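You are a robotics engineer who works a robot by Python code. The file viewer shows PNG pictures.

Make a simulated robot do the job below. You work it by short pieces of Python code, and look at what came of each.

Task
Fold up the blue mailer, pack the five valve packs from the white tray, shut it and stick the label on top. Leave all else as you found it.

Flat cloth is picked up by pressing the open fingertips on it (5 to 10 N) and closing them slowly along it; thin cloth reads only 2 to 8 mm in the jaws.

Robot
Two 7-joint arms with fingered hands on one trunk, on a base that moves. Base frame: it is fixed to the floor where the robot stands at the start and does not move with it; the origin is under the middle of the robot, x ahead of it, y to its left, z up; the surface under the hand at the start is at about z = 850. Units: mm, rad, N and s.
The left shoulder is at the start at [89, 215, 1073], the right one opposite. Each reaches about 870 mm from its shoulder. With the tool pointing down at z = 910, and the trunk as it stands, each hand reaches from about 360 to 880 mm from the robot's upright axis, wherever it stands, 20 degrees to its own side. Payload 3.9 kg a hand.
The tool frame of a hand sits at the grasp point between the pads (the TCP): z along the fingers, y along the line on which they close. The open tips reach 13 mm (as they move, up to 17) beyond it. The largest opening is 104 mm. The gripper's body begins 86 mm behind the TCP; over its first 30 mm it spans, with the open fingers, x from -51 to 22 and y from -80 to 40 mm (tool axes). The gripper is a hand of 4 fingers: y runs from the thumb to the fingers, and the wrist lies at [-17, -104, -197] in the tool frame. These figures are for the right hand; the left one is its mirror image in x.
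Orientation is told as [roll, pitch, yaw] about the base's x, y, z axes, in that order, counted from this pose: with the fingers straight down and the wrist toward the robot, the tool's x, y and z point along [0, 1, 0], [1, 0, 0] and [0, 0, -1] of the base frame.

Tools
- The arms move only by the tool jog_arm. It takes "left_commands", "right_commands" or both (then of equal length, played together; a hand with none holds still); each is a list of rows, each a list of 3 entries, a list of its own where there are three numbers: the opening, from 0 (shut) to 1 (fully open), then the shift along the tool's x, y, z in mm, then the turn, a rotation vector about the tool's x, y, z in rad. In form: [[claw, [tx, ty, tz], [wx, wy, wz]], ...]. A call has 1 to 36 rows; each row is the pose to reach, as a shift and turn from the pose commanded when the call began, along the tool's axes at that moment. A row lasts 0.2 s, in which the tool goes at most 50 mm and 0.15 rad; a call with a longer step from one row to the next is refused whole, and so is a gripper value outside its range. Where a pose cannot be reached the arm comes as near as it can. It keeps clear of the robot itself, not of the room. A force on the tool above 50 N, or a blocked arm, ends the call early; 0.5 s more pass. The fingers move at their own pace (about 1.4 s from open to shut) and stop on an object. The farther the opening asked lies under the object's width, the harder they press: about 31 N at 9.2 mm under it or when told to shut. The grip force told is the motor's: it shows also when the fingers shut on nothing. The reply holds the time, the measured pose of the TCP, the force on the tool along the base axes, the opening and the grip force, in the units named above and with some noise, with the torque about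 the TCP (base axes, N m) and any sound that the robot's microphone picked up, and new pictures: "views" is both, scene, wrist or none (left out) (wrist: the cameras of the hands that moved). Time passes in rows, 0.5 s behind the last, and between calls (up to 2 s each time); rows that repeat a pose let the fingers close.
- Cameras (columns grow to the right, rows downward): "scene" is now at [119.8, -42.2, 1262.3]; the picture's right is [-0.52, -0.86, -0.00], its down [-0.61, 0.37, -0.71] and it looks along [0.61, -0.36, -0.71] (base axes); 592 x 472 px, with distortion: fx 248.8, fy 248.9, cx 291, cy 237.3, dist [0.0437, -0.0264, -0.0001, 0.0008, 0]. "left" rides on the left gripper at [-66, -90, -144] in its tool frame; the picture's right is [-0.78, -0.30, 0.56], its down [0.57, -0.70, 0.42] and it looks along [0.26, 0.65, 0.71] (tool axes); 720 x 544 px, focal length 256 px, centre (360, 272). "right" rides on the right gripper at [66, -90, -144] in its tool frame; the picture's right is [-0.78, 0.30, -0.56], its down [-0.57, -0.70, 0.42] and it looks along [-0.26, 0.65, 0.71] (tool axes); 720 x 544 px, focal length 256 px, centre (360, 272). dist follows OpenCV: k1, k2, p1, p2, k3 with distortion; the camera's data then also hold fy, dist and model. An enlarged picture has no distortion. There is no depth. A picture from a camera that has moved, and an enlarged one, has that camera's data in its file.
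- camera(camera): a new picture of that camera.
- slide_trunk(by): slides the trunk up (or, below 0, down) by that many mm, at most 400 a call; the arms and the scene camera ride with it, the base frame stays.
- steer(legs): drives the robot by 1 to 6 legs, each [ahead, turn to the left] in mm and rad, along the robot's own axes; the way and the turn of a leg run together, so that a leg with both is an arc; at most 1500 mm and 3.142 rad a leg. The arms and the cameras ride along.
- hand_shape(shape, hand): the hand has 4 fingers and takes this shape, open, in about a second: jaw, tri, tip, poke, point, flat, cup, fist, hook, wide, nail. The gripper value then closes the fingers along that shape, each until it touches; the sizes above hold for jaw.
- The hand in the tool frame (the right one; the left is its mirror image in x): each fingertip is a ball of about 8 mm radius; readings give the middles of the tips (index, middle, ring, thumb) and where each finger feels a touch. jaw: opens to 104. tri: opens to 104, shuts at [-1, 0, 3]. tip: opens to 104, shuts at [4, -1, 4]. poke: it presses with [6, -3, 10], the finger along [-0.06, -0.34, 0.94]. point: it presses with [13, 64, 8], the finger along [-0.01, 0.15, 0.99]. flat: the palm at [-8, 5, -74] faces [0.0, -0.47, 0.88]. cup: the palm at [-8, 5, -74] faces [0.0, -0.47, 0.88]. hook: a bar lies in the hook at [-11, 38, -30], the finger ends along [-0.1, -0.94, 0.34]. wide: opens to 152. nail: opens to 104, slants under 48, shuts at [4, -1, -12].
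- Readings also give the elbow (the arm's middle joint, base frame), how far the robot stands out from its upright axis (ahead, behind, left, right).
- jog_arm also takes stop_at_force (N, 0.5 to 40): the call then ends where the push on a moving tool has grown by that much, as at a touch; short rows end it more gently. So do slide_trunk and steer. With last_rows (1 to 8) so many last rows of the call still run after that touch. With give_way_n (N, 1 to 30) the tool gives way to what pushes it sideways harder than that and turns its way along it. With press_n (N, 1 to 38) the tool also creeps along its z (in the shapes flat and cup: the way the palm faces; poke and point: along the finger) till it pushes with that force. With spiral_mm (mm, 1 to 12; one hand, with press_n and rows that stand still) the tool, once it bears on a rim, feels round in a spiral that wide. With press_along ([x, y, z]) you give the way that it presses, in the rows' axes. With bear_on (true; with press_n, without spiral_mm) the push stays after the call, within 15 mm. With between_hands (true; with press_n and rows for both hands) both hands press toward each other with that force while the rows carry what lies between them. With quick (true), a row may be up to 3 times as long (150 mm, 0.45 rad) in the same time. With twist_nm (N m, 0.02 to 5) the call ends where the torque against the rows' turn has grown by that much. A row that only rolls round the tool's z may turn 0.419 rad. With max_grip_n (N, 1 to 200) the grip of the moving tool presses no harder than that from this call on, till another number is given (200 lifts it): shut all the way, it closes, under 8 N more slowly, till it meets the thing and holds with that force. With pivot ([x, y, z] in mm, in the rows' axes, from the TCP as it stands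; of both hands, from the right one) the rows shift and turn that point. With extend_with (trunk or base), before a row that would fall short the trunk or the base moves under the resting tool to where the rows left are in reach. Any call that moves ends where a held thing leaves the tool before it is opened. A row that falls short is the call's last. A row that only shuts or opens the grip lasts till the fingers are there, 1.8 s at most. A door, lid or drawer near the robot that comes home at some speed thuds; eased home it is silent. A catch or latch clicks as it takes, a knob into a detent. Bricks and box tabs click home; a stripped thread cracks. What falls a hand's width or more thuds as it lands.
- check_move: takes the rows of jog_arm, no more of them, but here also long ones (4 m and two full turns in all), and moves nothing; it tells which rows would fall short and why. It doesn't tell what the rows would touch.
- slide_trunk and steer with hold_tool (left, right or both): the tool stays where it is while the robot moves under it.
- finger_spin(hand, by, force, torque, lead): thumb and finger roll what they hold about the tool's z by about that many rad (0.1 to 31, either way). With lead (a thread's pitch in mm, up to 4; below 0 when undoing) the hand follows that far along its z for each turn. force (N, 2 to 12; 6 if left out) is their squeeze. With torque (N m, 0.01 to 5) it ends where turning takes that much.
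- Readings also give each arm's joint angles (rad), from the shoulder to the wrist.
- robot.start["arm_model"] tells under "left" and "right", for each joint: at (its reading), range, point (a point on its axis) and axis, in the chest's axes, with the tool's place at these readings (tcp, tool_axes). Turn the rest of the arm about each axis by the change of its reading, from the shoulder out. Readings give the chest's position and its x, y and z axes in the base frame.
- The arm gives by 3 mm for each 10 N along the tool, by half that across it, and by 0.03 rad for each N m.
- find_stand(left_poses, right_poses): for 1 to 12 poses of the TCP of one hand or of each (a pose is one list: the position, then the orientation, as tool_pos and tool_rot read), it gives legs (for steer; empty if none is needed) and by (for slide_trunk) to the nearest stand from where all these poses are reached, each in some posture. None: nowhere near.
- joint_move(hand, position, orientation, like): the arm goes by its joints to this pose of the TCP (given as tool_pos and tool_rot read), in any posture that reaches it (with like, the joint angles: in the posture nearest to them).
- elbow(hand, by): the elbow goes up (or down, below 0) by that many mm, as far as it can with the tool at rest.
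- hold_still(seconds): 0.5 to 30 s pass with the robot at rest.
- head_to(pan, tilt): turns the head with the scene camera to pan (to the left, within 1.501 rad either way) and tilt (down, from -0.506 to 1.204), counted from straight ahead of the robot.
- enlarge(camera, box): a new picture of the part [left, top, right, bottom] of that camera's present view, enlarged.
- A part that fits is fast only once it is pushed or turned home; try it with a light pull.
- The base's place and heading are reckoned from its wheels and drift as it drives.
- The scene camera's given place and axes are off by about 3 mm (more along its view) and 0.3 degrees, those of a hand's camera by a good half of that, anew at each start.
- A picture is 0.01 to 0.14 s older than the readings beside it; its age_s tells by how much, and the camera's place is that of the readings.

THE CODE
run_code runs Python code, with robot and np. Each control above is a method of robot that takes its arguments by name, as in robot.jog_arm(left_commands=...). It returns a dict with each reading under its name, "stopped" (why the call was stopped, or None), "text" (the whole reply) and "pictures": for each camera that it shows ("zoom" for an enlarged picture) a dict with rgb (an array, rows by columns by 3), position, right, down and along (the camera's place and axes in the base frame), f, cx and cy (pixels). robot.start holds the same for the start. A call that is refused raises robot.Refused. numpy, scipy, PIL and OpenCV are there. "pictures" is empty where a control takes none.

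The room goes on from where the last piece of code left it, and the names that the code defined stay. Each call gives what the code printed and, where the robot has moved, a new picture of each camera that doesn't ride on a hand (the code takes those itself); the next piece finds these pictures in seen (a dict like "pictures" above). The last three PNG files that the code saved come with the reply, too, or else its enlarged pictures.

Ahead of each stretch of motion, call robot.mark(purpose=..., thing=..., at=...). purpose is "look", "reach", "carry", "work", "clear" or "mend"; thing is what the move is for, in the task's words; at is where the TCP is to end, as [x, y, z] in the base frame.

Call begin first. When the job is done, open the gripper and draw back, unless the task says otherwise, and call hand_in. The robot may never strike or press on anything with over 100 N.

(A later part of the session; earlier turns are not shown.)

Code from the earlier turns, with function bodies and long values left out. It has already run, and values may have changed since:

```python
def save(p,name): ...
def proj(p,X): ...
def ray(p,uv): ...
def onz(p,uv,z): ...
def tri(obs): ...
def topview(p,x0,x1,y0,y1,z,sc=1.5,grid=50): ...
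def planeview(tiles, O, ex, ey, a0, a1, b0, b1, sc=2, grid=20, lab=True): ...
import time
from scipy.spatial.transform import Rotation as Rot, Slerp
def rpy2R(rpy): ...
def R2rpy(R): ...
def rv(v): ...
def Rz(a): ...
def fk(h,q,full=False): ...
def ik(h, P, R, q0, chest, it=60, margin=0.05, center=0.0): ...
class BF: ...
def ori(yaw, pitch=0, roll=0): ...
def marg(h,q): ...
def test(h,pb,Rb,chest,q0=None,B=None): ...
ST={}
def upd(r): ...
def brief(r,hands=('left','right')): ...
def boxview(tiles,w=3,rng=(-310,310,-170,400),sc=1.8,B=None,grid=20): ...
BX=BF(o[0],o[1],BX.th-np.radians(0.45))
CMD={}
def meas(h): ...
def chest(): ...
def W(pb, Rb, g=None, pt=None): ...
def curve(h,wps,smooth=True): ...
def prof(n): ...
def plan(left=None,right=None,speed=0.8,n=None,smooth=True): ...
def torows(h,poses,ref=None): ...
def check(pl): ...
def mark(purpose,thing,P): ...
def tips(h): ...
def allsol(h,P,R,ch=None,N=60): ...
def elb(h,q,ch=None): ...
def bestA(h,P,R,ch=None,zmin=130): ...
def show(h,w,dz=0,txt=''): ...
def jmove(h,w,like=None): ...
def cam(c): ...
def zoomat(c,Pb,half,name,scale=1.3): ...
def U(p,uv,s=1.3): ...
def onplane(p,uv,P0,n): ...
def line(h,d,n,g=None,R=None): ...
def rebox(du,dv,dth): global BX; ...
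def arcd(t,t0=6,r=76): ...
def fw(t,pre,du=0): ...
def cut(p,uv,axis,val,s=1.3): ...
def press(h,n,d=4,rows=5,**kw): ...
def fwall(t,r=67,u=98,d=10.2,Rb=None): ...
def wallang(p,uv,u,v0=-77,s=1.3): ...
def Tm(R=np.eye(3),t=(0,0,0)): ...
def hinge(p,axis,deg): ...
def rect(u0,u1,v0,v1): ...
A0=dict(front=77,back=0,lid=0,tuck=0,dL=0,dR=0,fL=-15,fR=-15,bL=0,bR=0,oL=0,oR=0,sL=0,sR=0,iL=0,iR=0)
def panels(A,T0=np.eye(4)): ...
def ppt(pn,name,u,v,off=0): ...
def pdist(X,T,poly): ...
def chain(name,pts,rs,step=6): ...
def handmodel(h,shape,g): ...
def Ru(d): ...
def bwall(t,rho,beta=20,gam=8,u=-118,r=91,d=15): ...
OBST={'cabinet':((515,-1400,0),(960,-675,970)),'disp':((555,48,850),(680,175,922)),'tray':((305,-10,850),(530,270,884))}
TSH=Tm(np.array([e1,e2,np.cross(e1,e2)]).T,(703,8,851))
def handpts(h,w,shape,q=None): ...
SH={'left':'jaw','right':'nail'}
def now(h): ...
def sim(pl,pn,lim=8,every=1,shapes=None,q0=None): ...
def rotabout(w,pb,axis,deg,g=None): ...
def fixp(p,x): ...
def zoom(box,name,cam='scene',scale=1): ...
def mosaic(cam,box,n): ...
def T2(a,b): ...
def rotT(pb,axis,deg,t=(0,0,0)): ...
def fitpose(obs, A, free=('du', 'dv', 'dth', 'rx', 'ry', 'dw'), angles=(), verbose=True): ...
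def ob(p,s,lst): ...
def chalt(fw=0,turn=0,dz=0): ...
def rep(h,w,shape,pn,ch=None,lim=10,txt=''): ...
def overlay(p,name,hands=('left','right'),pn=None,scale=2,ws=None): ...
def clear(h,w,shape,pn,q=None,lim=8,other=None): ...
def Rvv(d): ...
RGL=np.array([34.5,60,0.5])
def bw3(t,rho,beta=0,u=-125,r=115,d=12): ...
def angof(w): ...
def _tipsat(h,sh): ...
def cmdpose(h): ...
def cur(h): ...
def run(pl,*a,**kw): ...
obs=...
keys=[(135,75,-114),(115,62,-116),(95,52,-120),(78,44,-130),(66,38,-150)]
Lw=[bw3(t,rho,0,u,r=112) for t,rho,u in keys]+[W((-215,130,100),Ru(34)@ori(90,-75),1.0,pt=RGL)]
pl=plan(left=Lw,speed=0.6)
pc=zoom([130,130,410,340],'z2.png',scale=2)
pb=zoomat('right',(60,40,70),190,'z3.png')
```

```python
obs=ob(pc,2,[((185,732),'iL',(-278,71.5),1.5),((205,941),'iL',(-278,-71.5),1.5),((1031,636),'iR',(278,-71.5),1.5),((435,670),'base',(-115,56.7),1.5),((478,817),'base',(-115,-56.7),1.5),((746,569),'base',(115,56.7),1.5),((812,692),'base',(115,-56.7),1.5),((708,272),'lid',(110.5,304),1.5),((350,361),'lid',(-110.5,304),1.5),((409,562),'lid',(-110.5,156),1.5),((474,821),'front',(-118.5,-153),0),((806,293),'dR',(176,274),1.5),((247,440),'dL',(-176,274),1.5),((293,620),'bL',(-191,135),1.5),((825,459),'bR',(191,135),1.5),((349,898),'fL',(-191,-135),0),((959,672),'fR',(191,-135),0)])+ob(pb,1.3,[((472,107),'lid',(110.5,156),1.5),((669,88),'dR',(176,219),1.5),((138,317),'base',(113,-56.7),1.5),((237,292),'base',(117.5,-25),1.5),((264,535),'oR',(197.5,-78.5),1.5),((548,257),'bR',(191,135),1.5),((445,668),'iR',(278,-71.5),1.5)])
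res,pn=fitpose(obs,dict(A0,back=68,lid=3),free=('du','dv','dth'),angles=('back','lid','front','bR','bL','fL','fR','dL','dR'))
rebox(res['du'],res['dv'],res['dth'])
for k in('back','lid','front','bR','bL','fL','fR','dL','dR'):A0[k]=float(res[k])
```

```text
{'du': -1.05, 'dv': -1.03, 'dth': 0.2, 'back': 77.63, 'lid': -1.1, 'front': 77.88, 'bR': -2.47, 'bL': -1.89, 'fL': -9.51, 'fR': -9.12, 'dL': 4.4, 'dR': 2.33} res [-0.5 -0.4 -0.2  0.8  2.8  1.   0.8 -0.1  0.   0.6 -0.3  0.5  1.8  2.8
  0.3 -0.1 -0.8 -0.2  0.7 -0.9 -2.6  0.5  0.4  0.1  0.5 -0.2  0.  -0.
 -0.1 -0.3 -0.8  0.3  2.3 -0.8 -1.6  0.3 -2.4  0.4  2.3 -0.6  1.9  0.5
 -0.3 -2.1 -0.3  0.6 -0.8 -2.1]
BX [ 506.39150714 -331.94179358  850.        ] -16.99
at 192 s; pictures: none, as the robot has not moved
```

```python
def earpt(side,wall,phi,A=None,r=57,h=56,d=10):
    A=dict(A or A0);A[wall+side]=phi;s=1 if side=='R' else -1;t=1 if wall=='b' else -1
    pn=panels(A);return ppt(pn,wall+side,s*(118.5+r),t*(77+h),-d),pn
def minclear(h,w,shape,pn,skip=()):
    nm,X,r=handpts(h,w,shape);Xb=BX.inv(X);best=(99,'')
    for k,(T,poly) in pn.items():
        d=pdist(Xb,T,poly)-r
        for i in np.argsort(d)[:12]:
            if (k,nm[i]) in skip: continue
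            if d[i]<best[0]: best=(d[i],k+'/'+nm[i])
            break
    for k,(a,b) in OBST.items():
        d=np.linalg.norm(X-np.clip(X,a,b),axis=1)-r-10
        if d.min()<best[0]: best=(d.min(),k+'/'+nm[d.argmin()])
    return best
S2=(np.array([37,-21,1257.5]),Rz(np.radians(-28.7)))
IDX={'left':np.array([-12.2,57.5,3]),'right':np.array([12.2,57.5,3])};THB=np.array([0,-60,1.5])
def lean(yaw,pitch,lu=0,lv=0): return rv([-np.radians(lv),0,0])@rv([0,np.radians(lu),0])@ori(yaw,pitch)
def scan(h,side,wall,pt,fing,cands,A=None,phis=(-12,20,50,80,110,135,152)):
    out=[]
    for c in cands:
        m=(99,'')
        for phi in phis:
            X,pn=earpt(side,wall,min(phi,142),A);X=earpt(side,wall,phi,A)[0]
            mm=minclear(h,W(X,lean(*c),1.0,pt=pt),'nail',pn,skip=[(wall+side,fing+'0'),(wall+side,fing+'1')])
            if mm[0]<m[0]: m=(mm[0],mm[1],phi)
        out.append((m,c))
    out.sort(key=lambda t:-t[0][0])
    for m,c in out[:6]:
        mg=[]
        for phi in(phis[0],80,phis[-1]):
            w=W(earpt(side,wall,phi,A)[0],lean(*c),1.0,pt=pt);b=bestA(h,w[0],w[1],S2);mg.append(None if b is None else (round(float(b[0]),2),round(float(b[1][6]),1)))
        print(h,wall,fing,c,round(m[0]),m[1:],mg)
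import itertools
t0=time.time()
scan('left','L','b',IDX['left'],'index',list(itertools.product((90,60,30,0,-30),(-20,-35),(0,-20),(0,-15,-30))))
scan('left','L','f',IDX['left'],'index',list(itertools.product((90,60,30,0,-30,-60,-90),(-20,-35),(0,-15),(0,15,-15))),dict(A0,bL=75))
print(time.time()-t0)
```

```text
left b index (60, -35, 0, -30) 21 ('bL/index2', -12) [(0.53, 2.5), (0.39, 2.6), (0.38, 2.6)]
left b index (60, -20, -20, -30) 20 ('bL/index2', -12) [(0.62, 2.1), (0.45, 2.1), (0.51, 2.2)]
left b index (90, -35, 0, -30) 19 ('bL/index2', -12) [(0.41, 2.6), (0.34, -2.7), (0.32, -2.7)]
left b index (60, -20, -20, -15) 19 ('bL/index2', 152) [(0.59, 2.4), (0.41, 2.4), (0.42, 2.6)]
left b index (60, -35, -20, -30) 19 ('bL/index2', 152) [(0.6, 1.6), (0.36, 1.7), (0.53, 2.1)]
left b index (90, -20, -20, -30) 19 ('bL/index2', -12) [(0.48, 2.5), (0.34, -2.7), (0.36, 2.6)]
left f index (90, -20, -15, 15) 21 ('fL/index2', -12) [(0.06, 2.9), (0.06, 2.9), (0.05, 3.0)]
left f index (90, -35, 0, 15) 21 ('fL/index2', -12) [(0.06, 2.9), (0.06, 2.9), (0.05, 3.0)]
left f index (60, -35, 0, 0) 20 ('fL/index2', -12) [(0.16, 2.6), (0.34, 2.6), (0.3, 2.7)]
left f index (30, -20, -15, 0) 20 ('fL/index2', -12) [(0.1, 1.5), (0.24, 2.0), (0.32, 2.2)]
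left f index (60, -20, -15, 0) 20 ('fL/index2', 152) [(0.09, 2.6), (0.32, 2.7), (0.25, 2.7)]
left f index (60, -20, 0, 0) 20 ('fL/index2', -12) [(0.12, 2.9), (0.21, 2.8), (0.14, 2.9)]
12.854660987854004
at 192 s; pictures: none, as the robot has not moved
```

```python
import inspect
import dis, types
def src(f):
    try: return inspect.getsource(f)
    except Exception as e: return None
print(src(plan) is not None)
z=zoom([130,130,410,340],'z2.png',scale=2)
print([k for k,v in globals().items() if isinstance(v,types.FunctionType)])
print(ST.keys() if hasattr(ST,'keys') else ST)
```

```text
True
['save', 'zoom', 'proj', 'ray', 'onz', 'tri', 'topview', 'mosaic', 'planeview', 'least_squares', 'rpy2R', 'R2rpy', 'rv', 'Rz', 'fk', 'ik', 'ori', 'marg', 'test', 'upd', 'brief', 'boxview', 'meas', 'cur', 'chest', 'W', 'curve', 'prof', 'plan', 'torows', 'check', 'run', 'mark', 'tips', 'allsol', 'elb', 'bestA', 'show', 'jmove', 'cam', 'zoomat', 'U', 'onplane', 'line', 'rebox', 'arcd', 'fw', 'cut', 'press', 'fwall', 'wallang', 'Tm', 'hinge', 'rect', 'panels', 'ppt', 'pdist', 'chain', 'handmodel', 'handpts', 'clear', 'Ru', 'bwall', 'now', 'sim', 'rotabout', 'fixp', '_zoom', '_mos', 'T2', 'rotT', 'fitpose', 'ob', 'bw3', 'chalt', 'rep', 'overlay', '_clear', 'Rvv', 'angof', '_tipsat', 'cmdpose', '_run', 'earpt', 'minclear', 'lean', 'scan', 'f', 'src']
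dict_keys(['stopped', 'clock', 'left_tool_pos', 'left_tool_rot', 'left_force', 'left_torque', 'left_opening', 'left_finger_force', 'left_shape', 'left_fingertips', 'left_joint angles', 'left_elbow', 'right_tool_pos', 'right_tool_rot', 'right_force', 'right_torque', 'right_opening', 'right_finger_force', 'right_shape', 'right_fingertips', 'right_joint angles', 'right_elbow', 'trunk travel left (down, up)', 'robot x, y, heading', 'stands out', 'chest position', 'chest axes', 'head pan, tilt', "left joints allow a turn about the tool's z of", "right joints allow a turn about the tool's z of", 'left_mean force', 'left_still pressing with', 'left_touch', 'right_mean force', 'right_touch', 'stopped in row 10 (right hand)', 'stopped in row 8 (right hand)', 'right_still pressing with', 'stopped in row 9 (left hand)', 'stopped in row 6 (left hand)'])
at 194 s; pictures: z2.png
```

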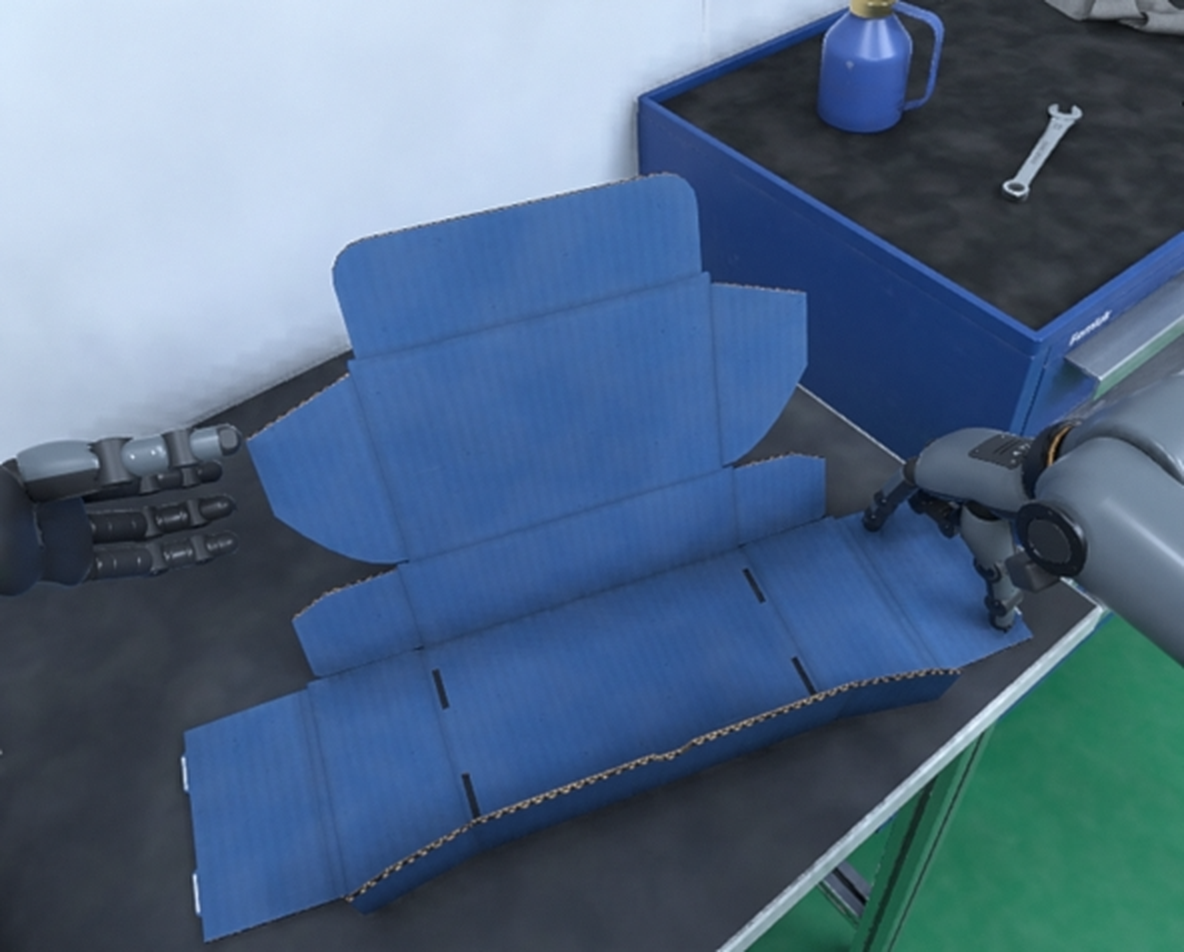

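```python
MID={'left':np.array([11,60,4.]),'right':np.array([-11,60,4.])}
def oriS(h,pitch,roll):  # palm-up family: fingers outside, thumb inside; roll>0 = hand comes from the front
    return ori(90,pitch,-roll) if h=='left' else ori(-90,pitch,roll)
print(np.round(oriS('left',-90,20),2)); print(np.round(oriS('left',0,20),2))
def keyposes(h,roll):
    s=-1 if h=='left' else 1
    return [W((s*262,-10,16),oriS(h,-65,roll),1,pt=MID[h]),W((s*131,0,140),oriS(h,-90,roll),1,pt=MID[h]),W((s*131,0,40),oriS(h,-100,roll),1,pt=MID[h]),W((s*118,0,60),oriS(h,-50,roll),0.5),W((s*118,0,40),oriS(h,-5,roll),0.1)]
def standch(back,turn,dz):
    c=chest();R=Rz(np.radians(turn))@c[1];Rm=Rz(np.radians(turn/2))@c[1]
    return (c[0]-Rm[:,0]*back+[0,0,dz],R)
for st in [(65,10,0),(65,10,-80),(110,10,-80),(110,5,-80),(65,5,0),(110,10,-150)]:
    ch=standch(*st);print(st,np.round(ch[0]))
    for h in('left','right'):
        o=[]
        for w in keyposes(h,20):
            b=bestA(h,w[0],w[1],ch);o.append(None if b is None else (round(float(b[0]),2),np.round(b[1][[3,4,5,6]],1).tolist()))
        print('  ',h,o)
    w=W((40,-77,55),ori(0,0),0);b=bestA('right',w[0],w[1],ch);print('   pinch',None if b is None else (round(b[0],2),np.round(b[1],1)))
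```

```text
[[ 0.34 -0.    0.94]
 [-0.94  0.    0.34]
 [-0.   -1.   -0.  ]]
[[-0.   -1.    0.  ]
 [-0.94  0.    0.34]
 [-0.34  0.   -0.94]]
(65, 10, 0) [  38.  -15. 1258.]
   left [(0.32, [2.2, 0.7, -1.4, 2.6]), (0.22, [2.3, 0.8, -0.1, -2.6]), (0.47, [2.0, 1.1, -1.0, 2.4]), (0.35, [2.1, 0.9, -0.9, -2.7]), (0.21, [1.7, 1.3, -1.6, -2.8])]
   right [(0.95, [1.5, 1.8, -1.1, 1.9]), (0.73, [1.7, 1.9, -1.3, 2.1]), (0.73, [1.3, 2.0, -1.3, 1.8]), (0.64, [1.9, 1.0, -1.3, 2.4]), (0.28, [1.8, 0.4, -1.7, 2.6])]
   pinch (np.float64(0.39), array([ 0. ,  0.3, -0.5,  2.1,  0. , -1.4,  0.5]))
(65, 10, -80) [  38.  -15. 1178.]
   left [(0.18, [2.3, 1.0, -1.4, 2.8]), (0.05, [2.4, 1.4, -0.2, -3.0]), (0.23, [2.2, 1.3, -0.7, 2.8]), (0.27, [2.2, 1.1, -1.1, -2.7]), (0.19, [1.8, 1.4, -1.8, -2.8])]
   right [(0.85, [1.6, 1.8, -1.2, 2.0]), (0.66, [1.7, 2.0, -1.3, 2.2]), (0.72, [1.5, 2.1, -1.3, 1.9]), (0.55, [2.0, 1.1, -1.4, 2.4]), (0.2, [2.0, 0.8, -1.7, 2.8])]
   pinch (np.float64(0.19), array([ 0.4,  0.9, -0.8,  2.3,  0.4, -1.4,  1. ]))
(110, 10, -80) [   0.   10. 1178.]
   left [(0.24, [2.2, 1.0, -1.4, 2.8]), (0.05, [2.2, 2.0, -0.1, 3.0]), (0.43, [2.1, 2.1, -0.1, 2.5]), (0.17, [2.1, 1.2, -1.0, -2.8]), (0.06, [1.6, 1.4, -1.7, -2.9])]
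   right [(0.82, [1.4, 2.0, -1.1, 1.8]), (0.67, [1.5, 2.2, -1.2, 2.1]), (0.65, [1.3, 2.1, -1.4, 1.9]), (0.59, [1.8, 1.3, -1.2, 2.4]), (0.29, [1.8, 0.8, -1.6, 2.7])]
   pinch (np.float64(0.34), array([ 0.5,  0.9, -0.8,  2.2,  0.5, -1.4,  0.9]))
(110, 5, -80) [   3.   14. 1178.]
   left [(0.22, [2.2, 1.0, -1.4, 2.8]), (0.05, [2.3, 2.0, -0.1, 3.0]), (0.37, [2.1, 2.2, -0.1, 2.4]), (0.21, [2.1, 1.1, -1.0, -2.8]), (0.11, [1.7, 1.4, -1.7, -2.9])]
   right [(0.86, [1.3, 2.0, -1.1, 1.8]), (0.71, [1.4, 2.1, -1.3, 2.1]), (0.61, [1.1, 2.0, -1.4, 1.8]), (0.63, [1.7, 1.3, -1.3, 2.4]), (0.33, [1.7, 0.8, -1.6, 2.7])]
   pinch (np.float64(0.41), array([ 0.6,  0.8, -0.8,  2.1,  0.5, -1.4,  0.9]))
(65, 5, 0) [  39.  -13. 1258.]
   left [(0.27, [2.2, 0.7, -1.4, 2.6]), (0.18, [2.3, 1.0, -1.2, 2.8]), (0.41, [2.1, 1.1, -1.0, 2.4]), (0.33, [2.2, 0.8, -0.9, -2.6]), (0.26, [1.8, 1.3, -1.7, -2.7])]
   right [(0.91, [1.4, 2.0, -1.0, 1.8]), (0.74, [1.6, 2.1, -1.1, 2.0]), (0.7, [1.2, 2.0, -1.3, 1.7]), (0.67, [1.8, 1.0, -1.3, 2.3]), (0.3, [1.7, 0.4, -1.7, 2.6])]
   pinch (np.float64(0.46), array([ 0.1,  0.3, -0.6,  2.1,  0. , -1.4,  0.5]))
(110, 10, -150) [   0.   10. 1108.]
   left [(0.07, [2.2, 1.2, -1.3, 2.9]), (0.05, [2.2, 2.0, -0.4, 3.0]), (0.25, [2.2, 2.0, -0.2, 2.7]), (0.11, [2.1, 1.3, -1.2, -2.9]), None]
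   right [(0.8, [1.4, 2.1, -1.2, 1.9]), (0.63, [1.5, 2.2, -1.3, 2.2]), (0.62, [1.4, 2.1, -1.4, 2.0]), (0.57, [1.8, 1.4, -1.3, 2.4]), (0.29, [1.9, 0.9, -1.7, 2.7])]
   pinch (np.float64(0.27), array([ 0.7,  1. , -0.7,  2.2,  0.7, -1.5,  1. ]))
at 194 s; pictures: none, as the robot has not moved
```

```python
def oriB(h,yaw,pitch,lu,lv=0):   # mirrored for the right hand; lu>0: fingers point inward
    return lean(-yaw,pitch,-lu,lv) if h=='left' else lean(yaw,pitch,lu,lv)
print(np.round(oriB('left',0,0,50),2)); print(np.round(oriB('left',90,0,0,20),2))
def keyposes(h):
    s=-1 if h=='left' else 1
    return [W((s*265,0,52),oriB(h,15,10,45),1,pt=IDX[h]),W((s*205,0,118),oriB(h,45,20,35),1,pt=IDX[h]),W((s*131,0,140),oriB(h,70,20,25),1,pt=IDX[h]),W((s*65,0,90),oriB(h,90,30,0,-20),1,pt=MID[h]),W((s*118,-5,35),oriB(h,90,-5,0,-20),0.1)]
for st in [(65,10,0),(65,10,-80),(110,10,0),(110,10,-80),(110,5,-80),(65,5,0),(140,5,0)]:
    ch=standch(*st);print(st,np.round(ch[0]))
    for h in('left','right'):
        o=[]
        for w in keyposes(h):
            b=bestA(h,w[0],w[1],ch);o.append(None if b is None else (round(float(b[0]),2),np.round(b[1][[3,4,5,6]],1).tolist()))
        print('  ',h,o)
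```

```text
[[-0.64  0.    0.77]
 [ 0.    1.    0.  ]
 [-0.77  0.   -0.64]]
[[-0.    1.    0.  ]
 [ 0.94  0.   -0.34]
 [-0.34 -0.   -0.94]]
(65, 10, 0) [  38.  -15. 1258.]
   left [(0.43, [2.1, 0.4, -0.1, 1.0]), (0.44, [2.1, 2.3, -0.3, -1.1]), (0.57, [1.9, 2.2, -0.5, -1.2]), (0.61, [1.9, 1.4, -1.0, -1.3]), (0.55, [2.0, 0.6, -1.1, -0.5])]
   right [(0.87, [1.3, 1.9, -1.1, -0.6]), (0.69, [1.1, 2.2, -1.3, -1.1]), (0.51, [1.0, 2.3, -1.5, -1.5]), (0.62, [1.2, 2.2, -1.4, -1.9]), (0.79, [1.7, 1.3, -1.2, -1.3])]
(65, 10, -80) [  38.  -15. 1178.]
   left [(0.39, [2.1, -0.5, -0.0, 2.1]), (0.24, [2.3, 2.2, -0.1, -0.8]), (0.41, [2.1, 2.2, -0.5, -0.9]), (0.45, [2.1, 1.5, -0.8, -1.0]), (0.41, [2.1, 0.8, -1.3, -0.4])]
   right [(0.88, [1.5, 1.9, -1.1, -0.4]), (0.71, [1.4, 2.1, -1.3, -0.9]), (0.54, [1.2, 2.3, -1.5, -1.2]), (0.62, [1.4, 2.2, -1.4, -1.7]), (0.68, [1.8, 1.4, -1.3, -1.2])]
(110, 10, 0) [   0.   10. 1258.]
   left [(0.58, [1.9, 0.1, -0.0, 1.4]), (0.55, [2.0, 2.2, -0.3, -1.0]), (0.71, [1.8, 2.0, -0.7, -1.1]), (0.79, [1.7, 2.0, -0.5, -1.4]), (0.72, [1.8, 0.7, -1.1, -0.6])]
   right [(0.83, [1.0, 1.9, -1.2, -0.7]), (0.6, [0.8, 2.3, -1.4, -1.3]), (0.28, [0.3, 1.9, -1.7, -1.6]), (0.55, [0.8, 2.3, -1.5, -2.1]), (0.99, [1.5, 1.6, -1.0, -1.4])]
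(110, 10, -80) [   0.   10. 1178.]
   left [(0.45, [2.1, -0.3, -0.1, 2.0]), (0.35, [2.2, 2.2, -0.1, -0.7]), (0.56, [2.0, 2.2, -0.5, -0.9]), (0.63, [1.9, 2.1, -0.5, -1.3]), (0.59, [1.9, 0.8, -1.2, -0.5])]
   right [(0.85, [1.3, 1.9, -1.2, -0.4]), (0.68, [1.1, 2.1, -1.3, -1.0]), (0.45, [0.9, 2.3, -1.6, -1.3]), (0.57, [1.1, 2.3, -1.4, -1.8]), (0.87, [1.6, 1.7, -1.1, -1.3])]
(110, 5, -80) [   3.   14. 1178.]
   left [(0.46, [2.1, -0.5, -0.0, 2.2]), (0.32, [2.2, 2.3, -0.1, -0.8]), (0.51, [2.0, 2.3, -0.5, -1.0]), (0.56, [2.0, 2.1, -0.4, -1.3]), (0.51, [2.0, 0.8, -1.2, -0.4])]
   right [(0.87, [1.2, 2.0, -1.1, -0.5]), (0.65, [1.0, 2.1, -1.4, -1.0]), (0.41, [0.6, 2.4, -1.6, -1.5]), (0.53, [0.9, 2.3, -1.5, -1.9]), (0.97, [1.5, 1.9, -0.9, -1.3])]
(65, 5, 0) [  39.  -13. 1258.]
   left [(0.4, [2.1, 0.4, -0.0, 1.0]), (0.41, [2.1, 2.3, -0.3, -1.1]), (0.52, [2.0, 2.3, -0.5, -1.2]), (0.55, [2.0, 2.2, -0.4, -1.5]), (0.48, [2.0, 0.6, -1.1, -0.5])]
   right [(0.86, [1.2, 1.9, -1.2, -0.6]), (0.66, [1.0, 2.1, -1.3, -1.2]), (0.47, [0.8, 2.2, -1.5, -1.5]), (0.62, [1.1, 2.2, -1.4, -2.0]), (0.87, [1.6, 1.4, -1.1, -1.3])]
(140, 5, 0) [ -21.   31. 1258.]
   left [(0.62, [1.9, 0.1, -0.0, 1.4]), (0.57, [1.9, 2.3, -0.3, -1.0]), (0.76, [1.8, 2.0, -0.7, -1.1]), (0.83, [1.7, 1.5, -1.0, -1.3]), (0.76, [1.8, 0.7, -1.1, -0.6])]
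   right [None, None, None, None, (1.01, [1.2, 1.9, -0.9, -1.5])]
at 194 s; pictures: none, as the robot has not moved
```

```python
mark('reach','left ears of the blue mailer',BX.p((-175,100,45)))
r=upd(robot.hand_shape(shape='point',hand='left'));SH['left']='point';CMD['left']=None
print(r['left_fingertips'],r['left_opening'])
r=upd(robot.steer(legs=[[-90,0.175]],hold_tool='both'));CMD['left']=CMD['right']=None
brief(r);print(r['robot x, y, heading'],r['chest position'])
z=zoom([150,130,430,340],'z2.png',scale=2)
overlay(z,'ov.png',pn=panels(A0),scale=2)
```

```text
[[-13.1, 61.8, 1.7], [11.0, -6.6, -52.9], [30.4, -11.4, -56.0], [-19.7, 32.2, -26.6]] 0.0
t 198.6 stopped: None
  left box [-200.4  128.7  167.3] F [-0.1 -0.2  0.5] open 0.0 grip 0.0 q [ 0.37  0.45 -0.13  1.74  0.88 -1.22  1.9 ]
  right box [240.   16.1  14.1] F [-4.7  8.6 24.2] open 84.2 grip 0.1 q [ 0.44  0.81 -0.5   1.5   0.95 -0.9  -0.05]
     right_still pressing with 22
     right_touch [[11.7, 49.7, 12.7], None, None, [6.0, -56.2, 11.3]]
[17.6, -2.7, -0.488] [19.9, -0.2, 1257.3]
at 199 s; pictures: scene, z2.png, ov.png
```

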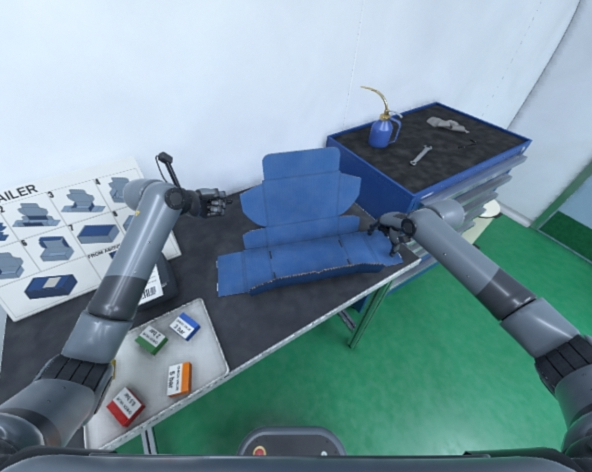

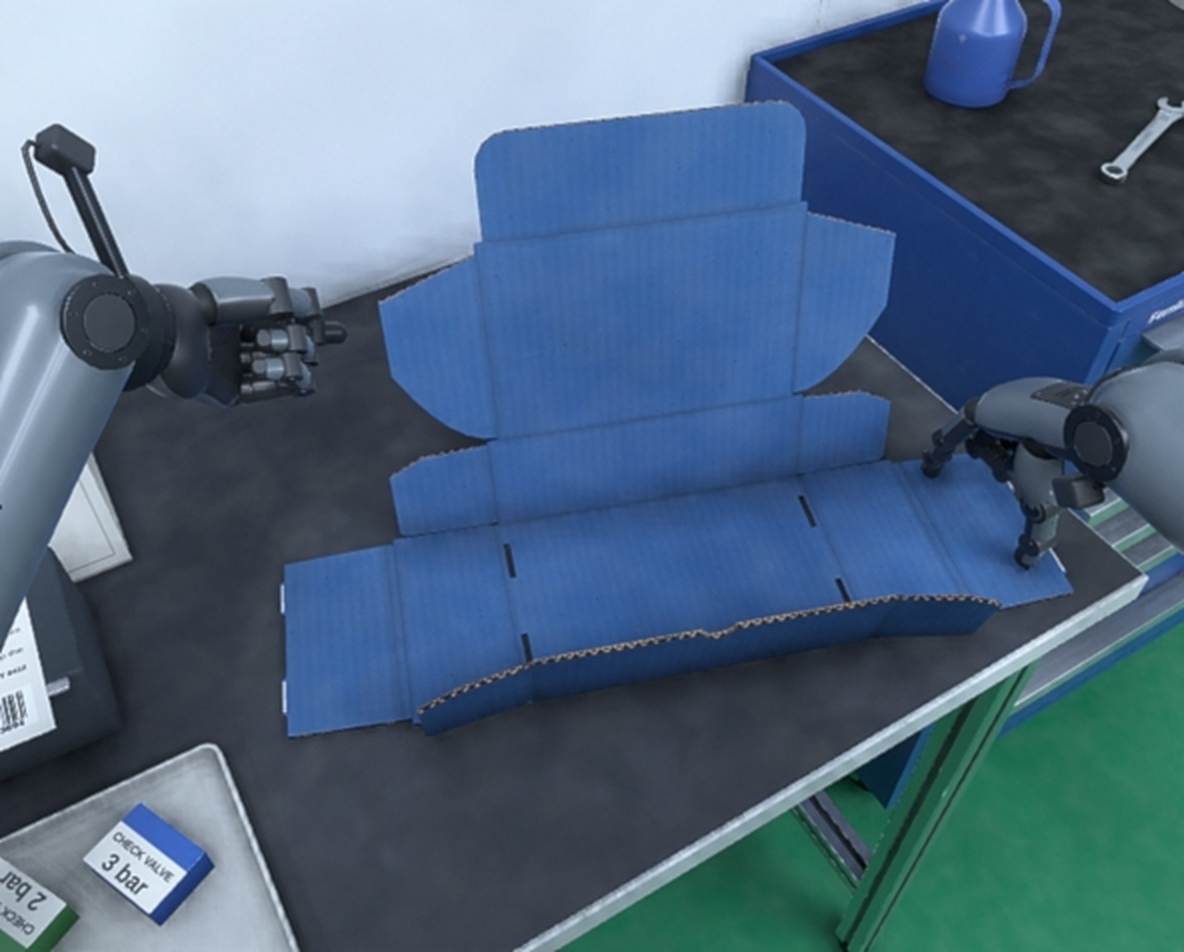

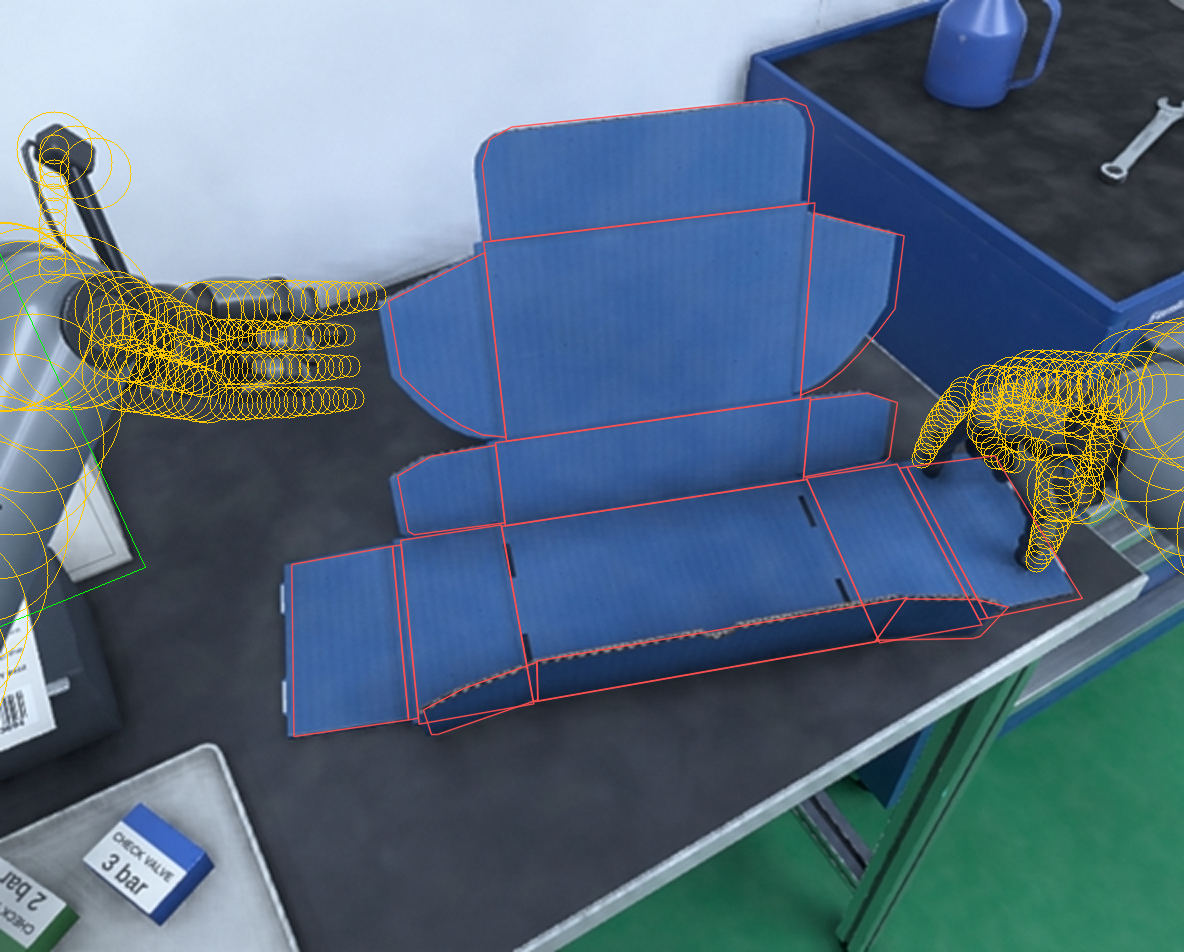

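```python
obs=ob(z,2,[((285,565),'iL',(-278,71.5),1.5),((288,736),'iL',(-278,-71.5),1.5),((1073,592),'iR',(278,-71.5),1.5),((507,544),'base',(-115,57),1.5),((513,577),'base',(-115,25),1.5),((801,496),'base',(115,57),1.5),((814,526),'base',(115,25),1.5),((524,634),'base',(-115,-25),1.5),((838,579),'base',(115,-25),1.5),((476,243),'lid',(-110.5,304),0),((806,202),'lid',(110.5,304),0)])
res,pn=fitpose(obs,A0,free=('du','dv','dth'),angles=('lid',))
rebox(res['du'],res['dv'],res['dth'])
_hm=handmodel
def handmodel(h,shape,g):
    if shape!='point': return _hm(h,shape,g)
    o=chain('index',[(13.1,61.8,1.7),(12.8,59,-18),(12.4,55,-42),(12,42,-84)],[8.3,10,11.5,12])
    o+=chain('thumb',[(19.7,32.2,-26.6),(14,6,-32),(8,-19,-52),(0,-42,-100)],[8.7,11.5,15,20])
    o+=chain('middle',[(-11,-6.6,-53),(-11,9,-40),(-11,33,-44),(-11,42,-84)],[8.3,10,11.5,12])
    o+=chain('ring',[(-30,-11,-56),(-31,5,-42),(-33,29,-47),(-35,40,-86)],[8.3,10,11.5,12])
    for x in(5,-15,-33): o+=chain('palm',[(x,28,-96),(x,-45,-145)],[18,22])
    o+=chain('wrist',[(-17,-58,-162),(-17,-104,-197)],[38,48])
    o+=chain('cam',[(66,-90,-144),(72,-106,-162)],[20,20])+chain('cam',[(72,-106,-162),(20,-70,-172)],[8,8])
    m=np.array([-1,1,1]) if h=='left' else np.ones(3)
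    return [a for a,_,_ in o],np.array([p*m for _,p,_ in o]),np.array([r for _,_,r in o])
PT={'left':np.array([-13.1,61.8,1.7]),'right':np.array([13.1,61.8,1.7])}
p=cam('left');overlay(p,'ov.png',hands=('left',),pn=panels(A0),scale=1.5)
print(tips('right'))
```

```text
{'du': -3.8, 'dv': 1.68, 'dth': 0.57, 'lid': -0.18} res [-0.6 -0.5 -0.2  0.5  1.5 -0.  -0.2 -0.4  0.3  0.2 -0.7 -0.5  0.   0.5
  0.4 -0.1 -0.4 -0.2 -0.5 -0.   0.4 -0.2]
BX [ 509.10856305 -328.79854571  850.        ] -16.419999999999998
[[221.73710476  57.91586117   9.22733549]
 [256.47175068  11.37360884  59.79988854]
 [274.88037416  11.78636516  69.40833345]
 [251.32050551 -37.49606194   9.84160643]]
at 201 s; pictures: ov.png
```

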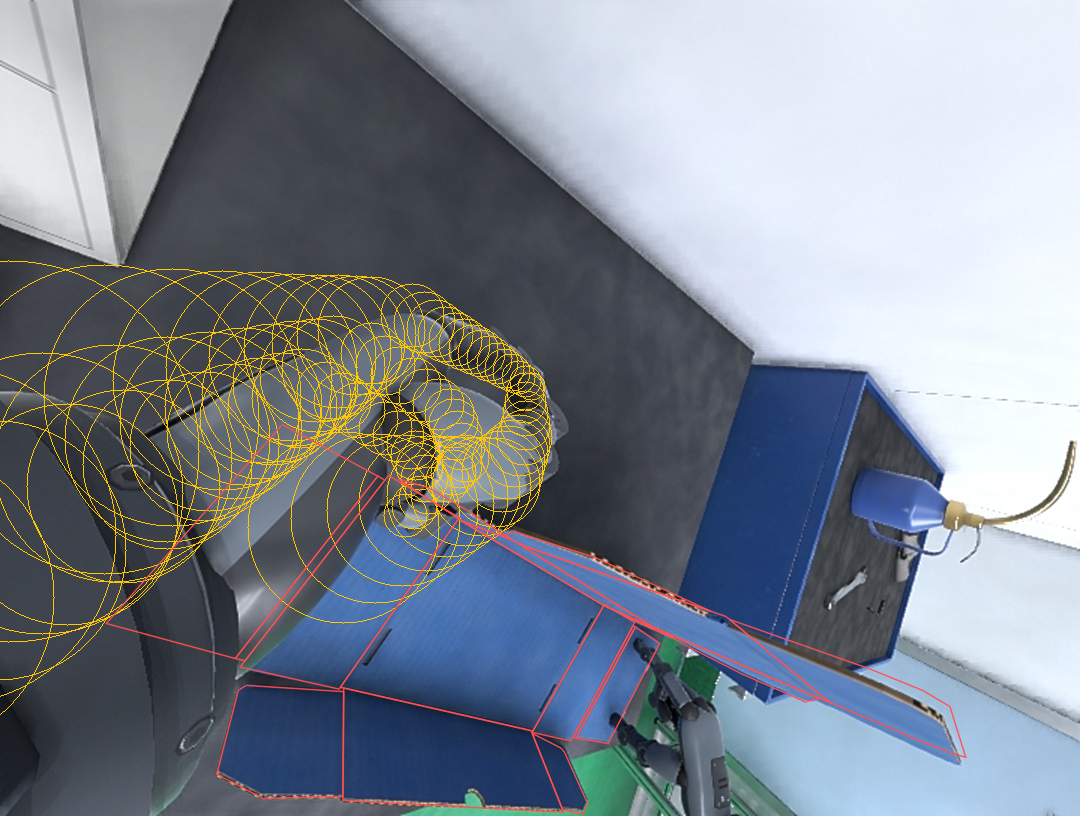

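```python
from scipy.optimize import minimize
from scipy.spatial.transform import Slerp
def dists(h,w,shape,pn,skip=(),q=None):
    nm,X,r=handpts(h,w,shape,q);Xb=BX.inv(X);nm=np.array(nm);out={}
    for k,(T,poly) in pn.items():
        d=pdist(Xb,T,poly)-r
        for kk,n_ in skip:
            if kk==k: d=np.where(nm==n_,d+14,d)
        out[k]=(d.min(),nm[d.argmin()])
    for k,(a,b) in OBST.items():
        d=np.linalg.norm(X-np.clip(X,a,b),axis=1)-r-5;out[k]=(d.min(),nm[d.argmin()])
    d=(922-0.06*X[:,1])-X[:,0]-r-15;out['WALL']=(d.min(),nm[d.argmin()])
    d=pdist(X,TSH,rect(0,425,0,305))-r-15;out['sheet']=(d.min(),nm[d.argmin()])
    return out
def earori(x,t):  # x: two orientations (yaw,pitch,lu,lv) each; t 0..1
    a=Rot.from_matrix([ori(x[0],x[1],x[2]),ori(x[3],x[4],x[5])]);return Slerp([0,1],a)(t).as_matrix()
PH=(-14,20,50,80,110,130,150)
def earcost(x,h,side,wall,A,q0,Rprev,Rnext,verbose=False,r=60,hh=44):
    c=0;q=np.array(q0)
    for phi in PH:
        pn=earpt(side,wall,min(phi,142),A)[1];X=earpt(side,wall,phi,A,r=r,h=hh)[0]
        if phi<0: pn=earpt(side,wall,A[wall+side],A)[1]
        pn={k:pn[k] for k in('front','back','lid','d'+side,'f'+side,'b'+side,'o'+side)}
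        w=W(X,earori(x,(phi+14)/164),1,pt=PT[h]);D=dists(h,w,'point',pn,skip=[(wall+side,'index0'),(wall+side,'index1')])
        q,ep,er=ik(h,w[0],w[1],q,chest(),it=25,center=0.1)
        for k,(d,n_) in D.items(): c+=max(0,(12 if k==wall+side else 22)-d)**2/100
        c+=ep/5+er*20+max(0,0.4-marg(h,q))**2*30+max(0,q[5]+0.5)**2*10
        if verbose:
            k=min(D,key=lambda k:D[k][0]);print(phi,k,D[k][1],round(D[k][0]),{kk:round(v[0]) for kk,v in D.items() if v[0]<22},np.round(q,2))
    R1,R2=earori(x,0),earori(x,1);ang=lambda a,b:Rot.from_matrix(a.T@b).magnitude()
    c+=0.5*(ang(R1,R2)**2+ang(Rprev,R1)**2+ang(R2,Rnext)**2)
    return c
import time;t0=time.time()
Rcur=BX.M.T@cur('left')[1];qL=ST['left_joint angles']
best=None
for x0 in ([45,-10,-35,20,15,-20],[80,-40,-20,40,10,-30]):
    s=minimize(earcost,x0,args=('left','L','b',A0,qL,Rcur,ori(20,0,-20)),method='Powell',options=dict(maxfev=220,xtol=0.5,ftol=0.01,direc=np.eye(6)*10))
    print(np.round(s.x),round(s.fun,2),time.time()-t0)
    if best is None or s.fun<best.fun: best=s
xb=best.x;earcost(xb,'left','L','b',A0,qL,Rcur,ori(20,0,-20),True)
```

```text
[  5. -54. -64.  21. -28. -40.] 0.84 32.30584454536438
[ 22. -54. -52.  21. -27. -37.] 0.78 75.68055510520935
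-14 bL thumb0 11 {'bL': 11} [ 0.37  0.52 -0.3   1.69  1.   -1.29  1.72]
20 bL thumb0 13 {'bL': 13} [ 0.28  0.59 -0.36  1.88  0.92 -1.28  1.77]
50 bL index0 14 {'bL': 14} [ 0.24  0.62 -0.43  2.01  0.8  -1.28  1.83]
80 bL index0 14 {'bL': 14} [ 0.25  0.6  -0.54  2.06  0.66 -1.3   1.88]
110 bL index0 14 {'bL': 14} [ 0.31  0.55 -0.64  2.03  0.53 -1.32  1.9 ]
130 bL index0 14 {'bL': 14} [ 0.37  0.5  -0.69  1.97  0.46 -1.33  1.9 ]
150 bL index0 6 {'bL': 6} [ 0.42  0.46 -0.73  1.89  0.4  -1.32  1.88]
at 204 s; pictures: scene
```

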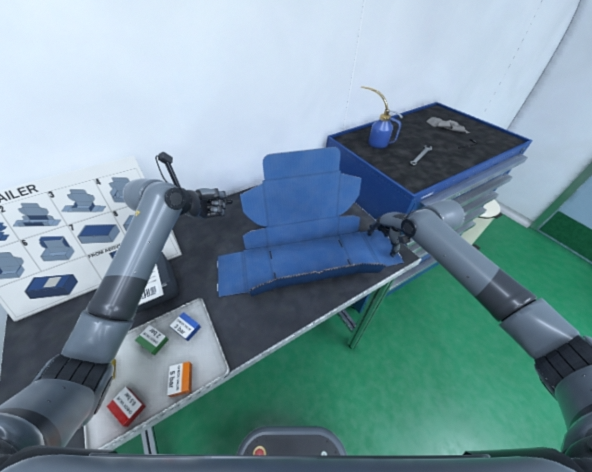

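```python
A1=dict(A0,bL=74);qb=[0.42,0.46,-0.73,1.89,0.4,-1.32,1.88]
s=minimize(earcost,[21,-20,-30,21,-20,-20],args=('left','L','f',A1,qb,earori(xb,1),oriB('left',15,0,45)),method='Powell',options=dict(maxfev=160,xtol=0.5,ftol=0.01,direc=np.eye(6)*10))
xf=s.x;print(np.round(xf),s.fun);earcost(xf,'left','L','f',A1,qb,earori(xb,1),ori(0),True)
for t in(0,1): print(np.round(earori(xb,t)[:,2],2),np.round(earori(xf,t)[:,2],2))
def earw(h,side,wall,x,phi,A,r=60,hh=44,d=10):
    return W(earpt(side,wall,phi,A,r=r,h=hh,d=d)[0],earori(x,np.clip((phi+14)/164,0,1)),1,pt=PT[h])
print([np.round(earpt('L','b',p,A0,r=60,h=44)[0]) for p in PH], np.round(tips('left')[0]))
```

```text
[ 55.  -2. -36.  -7. -38. -33.] 2.4392189769243577
-14 fL index0 19 {'fL': 19} [-0.14  0.23 -1.05  1.99 -0.85 -1.63  2.32]
20 fL index0 14 {'fL': 14} [-0.2   0.22 -0.85  2.15 -0.6  -1.47  1.94]
50 fL thumb0 10 {'fL': 10} [-0.12  0.2  -0.69  2.2  -0.28 -1.5   1.65]
80 fL thumb0 9 {'fL': 9} [ 0.02  0.23 -0.57  2.17  0.06 -1.58  1.49]
110 fL thumb0 11 {'fL': 11} [ 0.18  0.31 -0.53  2.11  0.41 -1.62  1.42]
130 fL thumb0 12 {'fL': 12} [ 0.29  0.42 -0.55  2.07  0.66 -1.59  1.42]
150 fL index0 6 {'front': 21, 'fL': 6} [ 0.39  0.53 -0.6   2.02  0.9  -1.53  1.39]
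[ 0.92 -0.16 -0.36] [ 0.36  0.46 -0.81]
[ 0.69 -0.12 -0.72] [ 0.48 -0.58 -0.66]
[array([-174.,  110.,   39.]), array([-178.,   76.,   47.]), array([-165.,   48.,   53.]), array([-139.,   30.,   57.]), array([-107.,   28.,   57.]), array([-88.,  35.,  56.]), array([-72.,  49.,  53.])] [-211.  174.  124.]
at 204 s; pictures: none, as the robot has not moved
```

```python
def earw(h,side,wall,x,phi,A,r=58,wz=45,d=10):
    a=earpt(side,wall,phi,A,r=r,h=30,d=d)[0];b=earpt(side,wall,phi,A,r=r,h=50,d=d)[0];X=a+(b-a)*(wz-a[2])/(b[2]-a[2])
    return W(X,earori(x,np.clip((phi+14)/164,0,1)),1,pt=PT[h])
def cat(*pls): return {h:sum([list(p[h]) for p in pls],[]) for h in pls[0]}
def tipat(h,w): return BX.inv(w[0]+w[1]@PT[h])
def earsim(h,side,wall,A):
    # panels with the ear just ahead of the fingertip
    def f(w):
        X=tipat(h,w);ph=np.arange(A[wall+side],143,2.)
        d=[(np.linalg.inv(panels(dict(A,**{wall+side:p}))[wall+side][0])@np.r_[X,1])[2]-1.5 for p in ph]
        ok=[p for p,dd in zip(ph,d) if dd<-9.7 and dd>-25]
        return panels(dict(A,**{wall+side:ok[0] if ok else (A[wall+side] if d[0]<0 and X[0]*(1 if side=='R' else -1)>130 else 142)}))
    return f
wps=[earw('left','L','b',xb,-22,A0,r=60)]+[earw('left','L','b',xb,p,A0) for p in(-5,15,35,55,75,95,115,133,150)]
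pl=plan(left=wps,speed=0.36)
fe=earsim('left','L','b',A0)
print(len(pl['left']),[np.round(tipat('left',w)).tolist() for w in pl['left']])
sim(pl,lambda i:fe(pl['left'][i]),lim=10);check(pl)
```

```text
20 [[-205.0, 174.0, 121.0], [-199.0, 172.0, 112.0], [-191.0, 169.0, 98.0], [-184.0, 164.0, 84.0], [-178.0, 157.0, 71.0], [-174.0, 147.0, 58.0], [-171.0, 132.0, 48.0], [-171.0, 116.0, 45.0], [-176.0, 100.0, 45.0], [-177.0, 84.0, 45.0], [-175.0, 68.0, 45.0], [-168.0, 54.0, 45.0], [-157.0, 41.0, 45.0], [-144.0, 32.0, 45.0], [-128.0, 27.0, 45.0], [-112.0, 28.0, 45.0], [-96.0, 31.0, 45.0], [-84.0, 38.0, 45.0], [-76.0, 44.0, 45.0], [-73.0, 48.0, 45.0]]
8 l bL/index0:-1 bL/index1:-1  
9 l bL/index0:0 bL/index1:1  
10 l bL/index0:1 bL/index1:6 bL/thumb0:10  
11 l bL/index0:1 bL/thumb0:9  
12 l bL/index0:2 bL/thumb0:9  
13 l bL/index0:2  
14 l bL/index0:2  
15 l bL/index0:1  
16 l bL/index0:2  
17 l bL/index0:0 bL/index1:10  
18 l bL/index0:-3 bL/index1:6  
19 l bL/index0:-8 bL/index1:1  [ 0.4   0.44 -0.73  1.88  0.39 -1.31  1.86]
rows [20]
every row is in reach
left fingertips at the last pose, as now bent (base frame): [[577.0, -271.0, 895.0], [525.0, -222.0, 954.0], [517.0, -204.0, 949.0], [558.0, -262.0, 932.0]]
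at 206 s; pictures: scene
```

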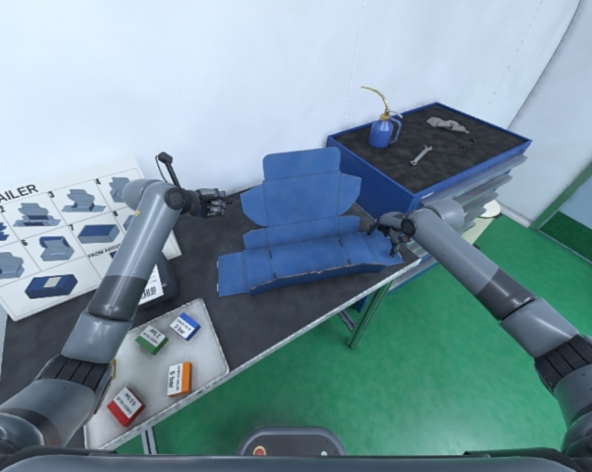

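```python
wps=[earw('left','L','b',xb,-22,A0,r=60)]+[earw('left','L','b',xb,p,A0,r=58 if p<70 else 56) for p in(-5,15,35,55,75,95,115,135,155)]
pl=plan(left=wps,speed=0.34)
mark('work','back-left ear of the blue mailer',wps[-1][0])
r=run(pl,hold=2)
zl=zoomat('left',(-90,50,40),110,'zl.png')
z=zoom([220,190,330,280],'z2.png',scale=2)
```

```text
t 211.2 stopped: None
  > left joints allow a turn about the tool's z of: [6.109, -1.571]
  left box [-62.7  -5.5  67.3] F [-1.1 -0.8  0.4] open 95.9 grip 0.1 q [ 0.38  0.41 -0.69  1.86  0.37 -1.31  1.81]
     left_mean force [-0.44, 0.11, -0.04]
     left_touch [[-17.7, 68.9, 5.7], None, None, None]
  right box [242.7  11.   14.1] F [-6.   5.  23.6] open 81.3 grip 0.0 q [ 0.44  0.8  -0.5   1.5   0.94 -0.89 -0.05]
     right_mean force [6.06, 3.1, 22.63]
     right_still pressing with 22
     right_touch [[13.3, 51.4, 12.0], None, None, [5.5, -60.0, 9.9]]
at 213 s; pictures: scene, zl.png, z2.png
```

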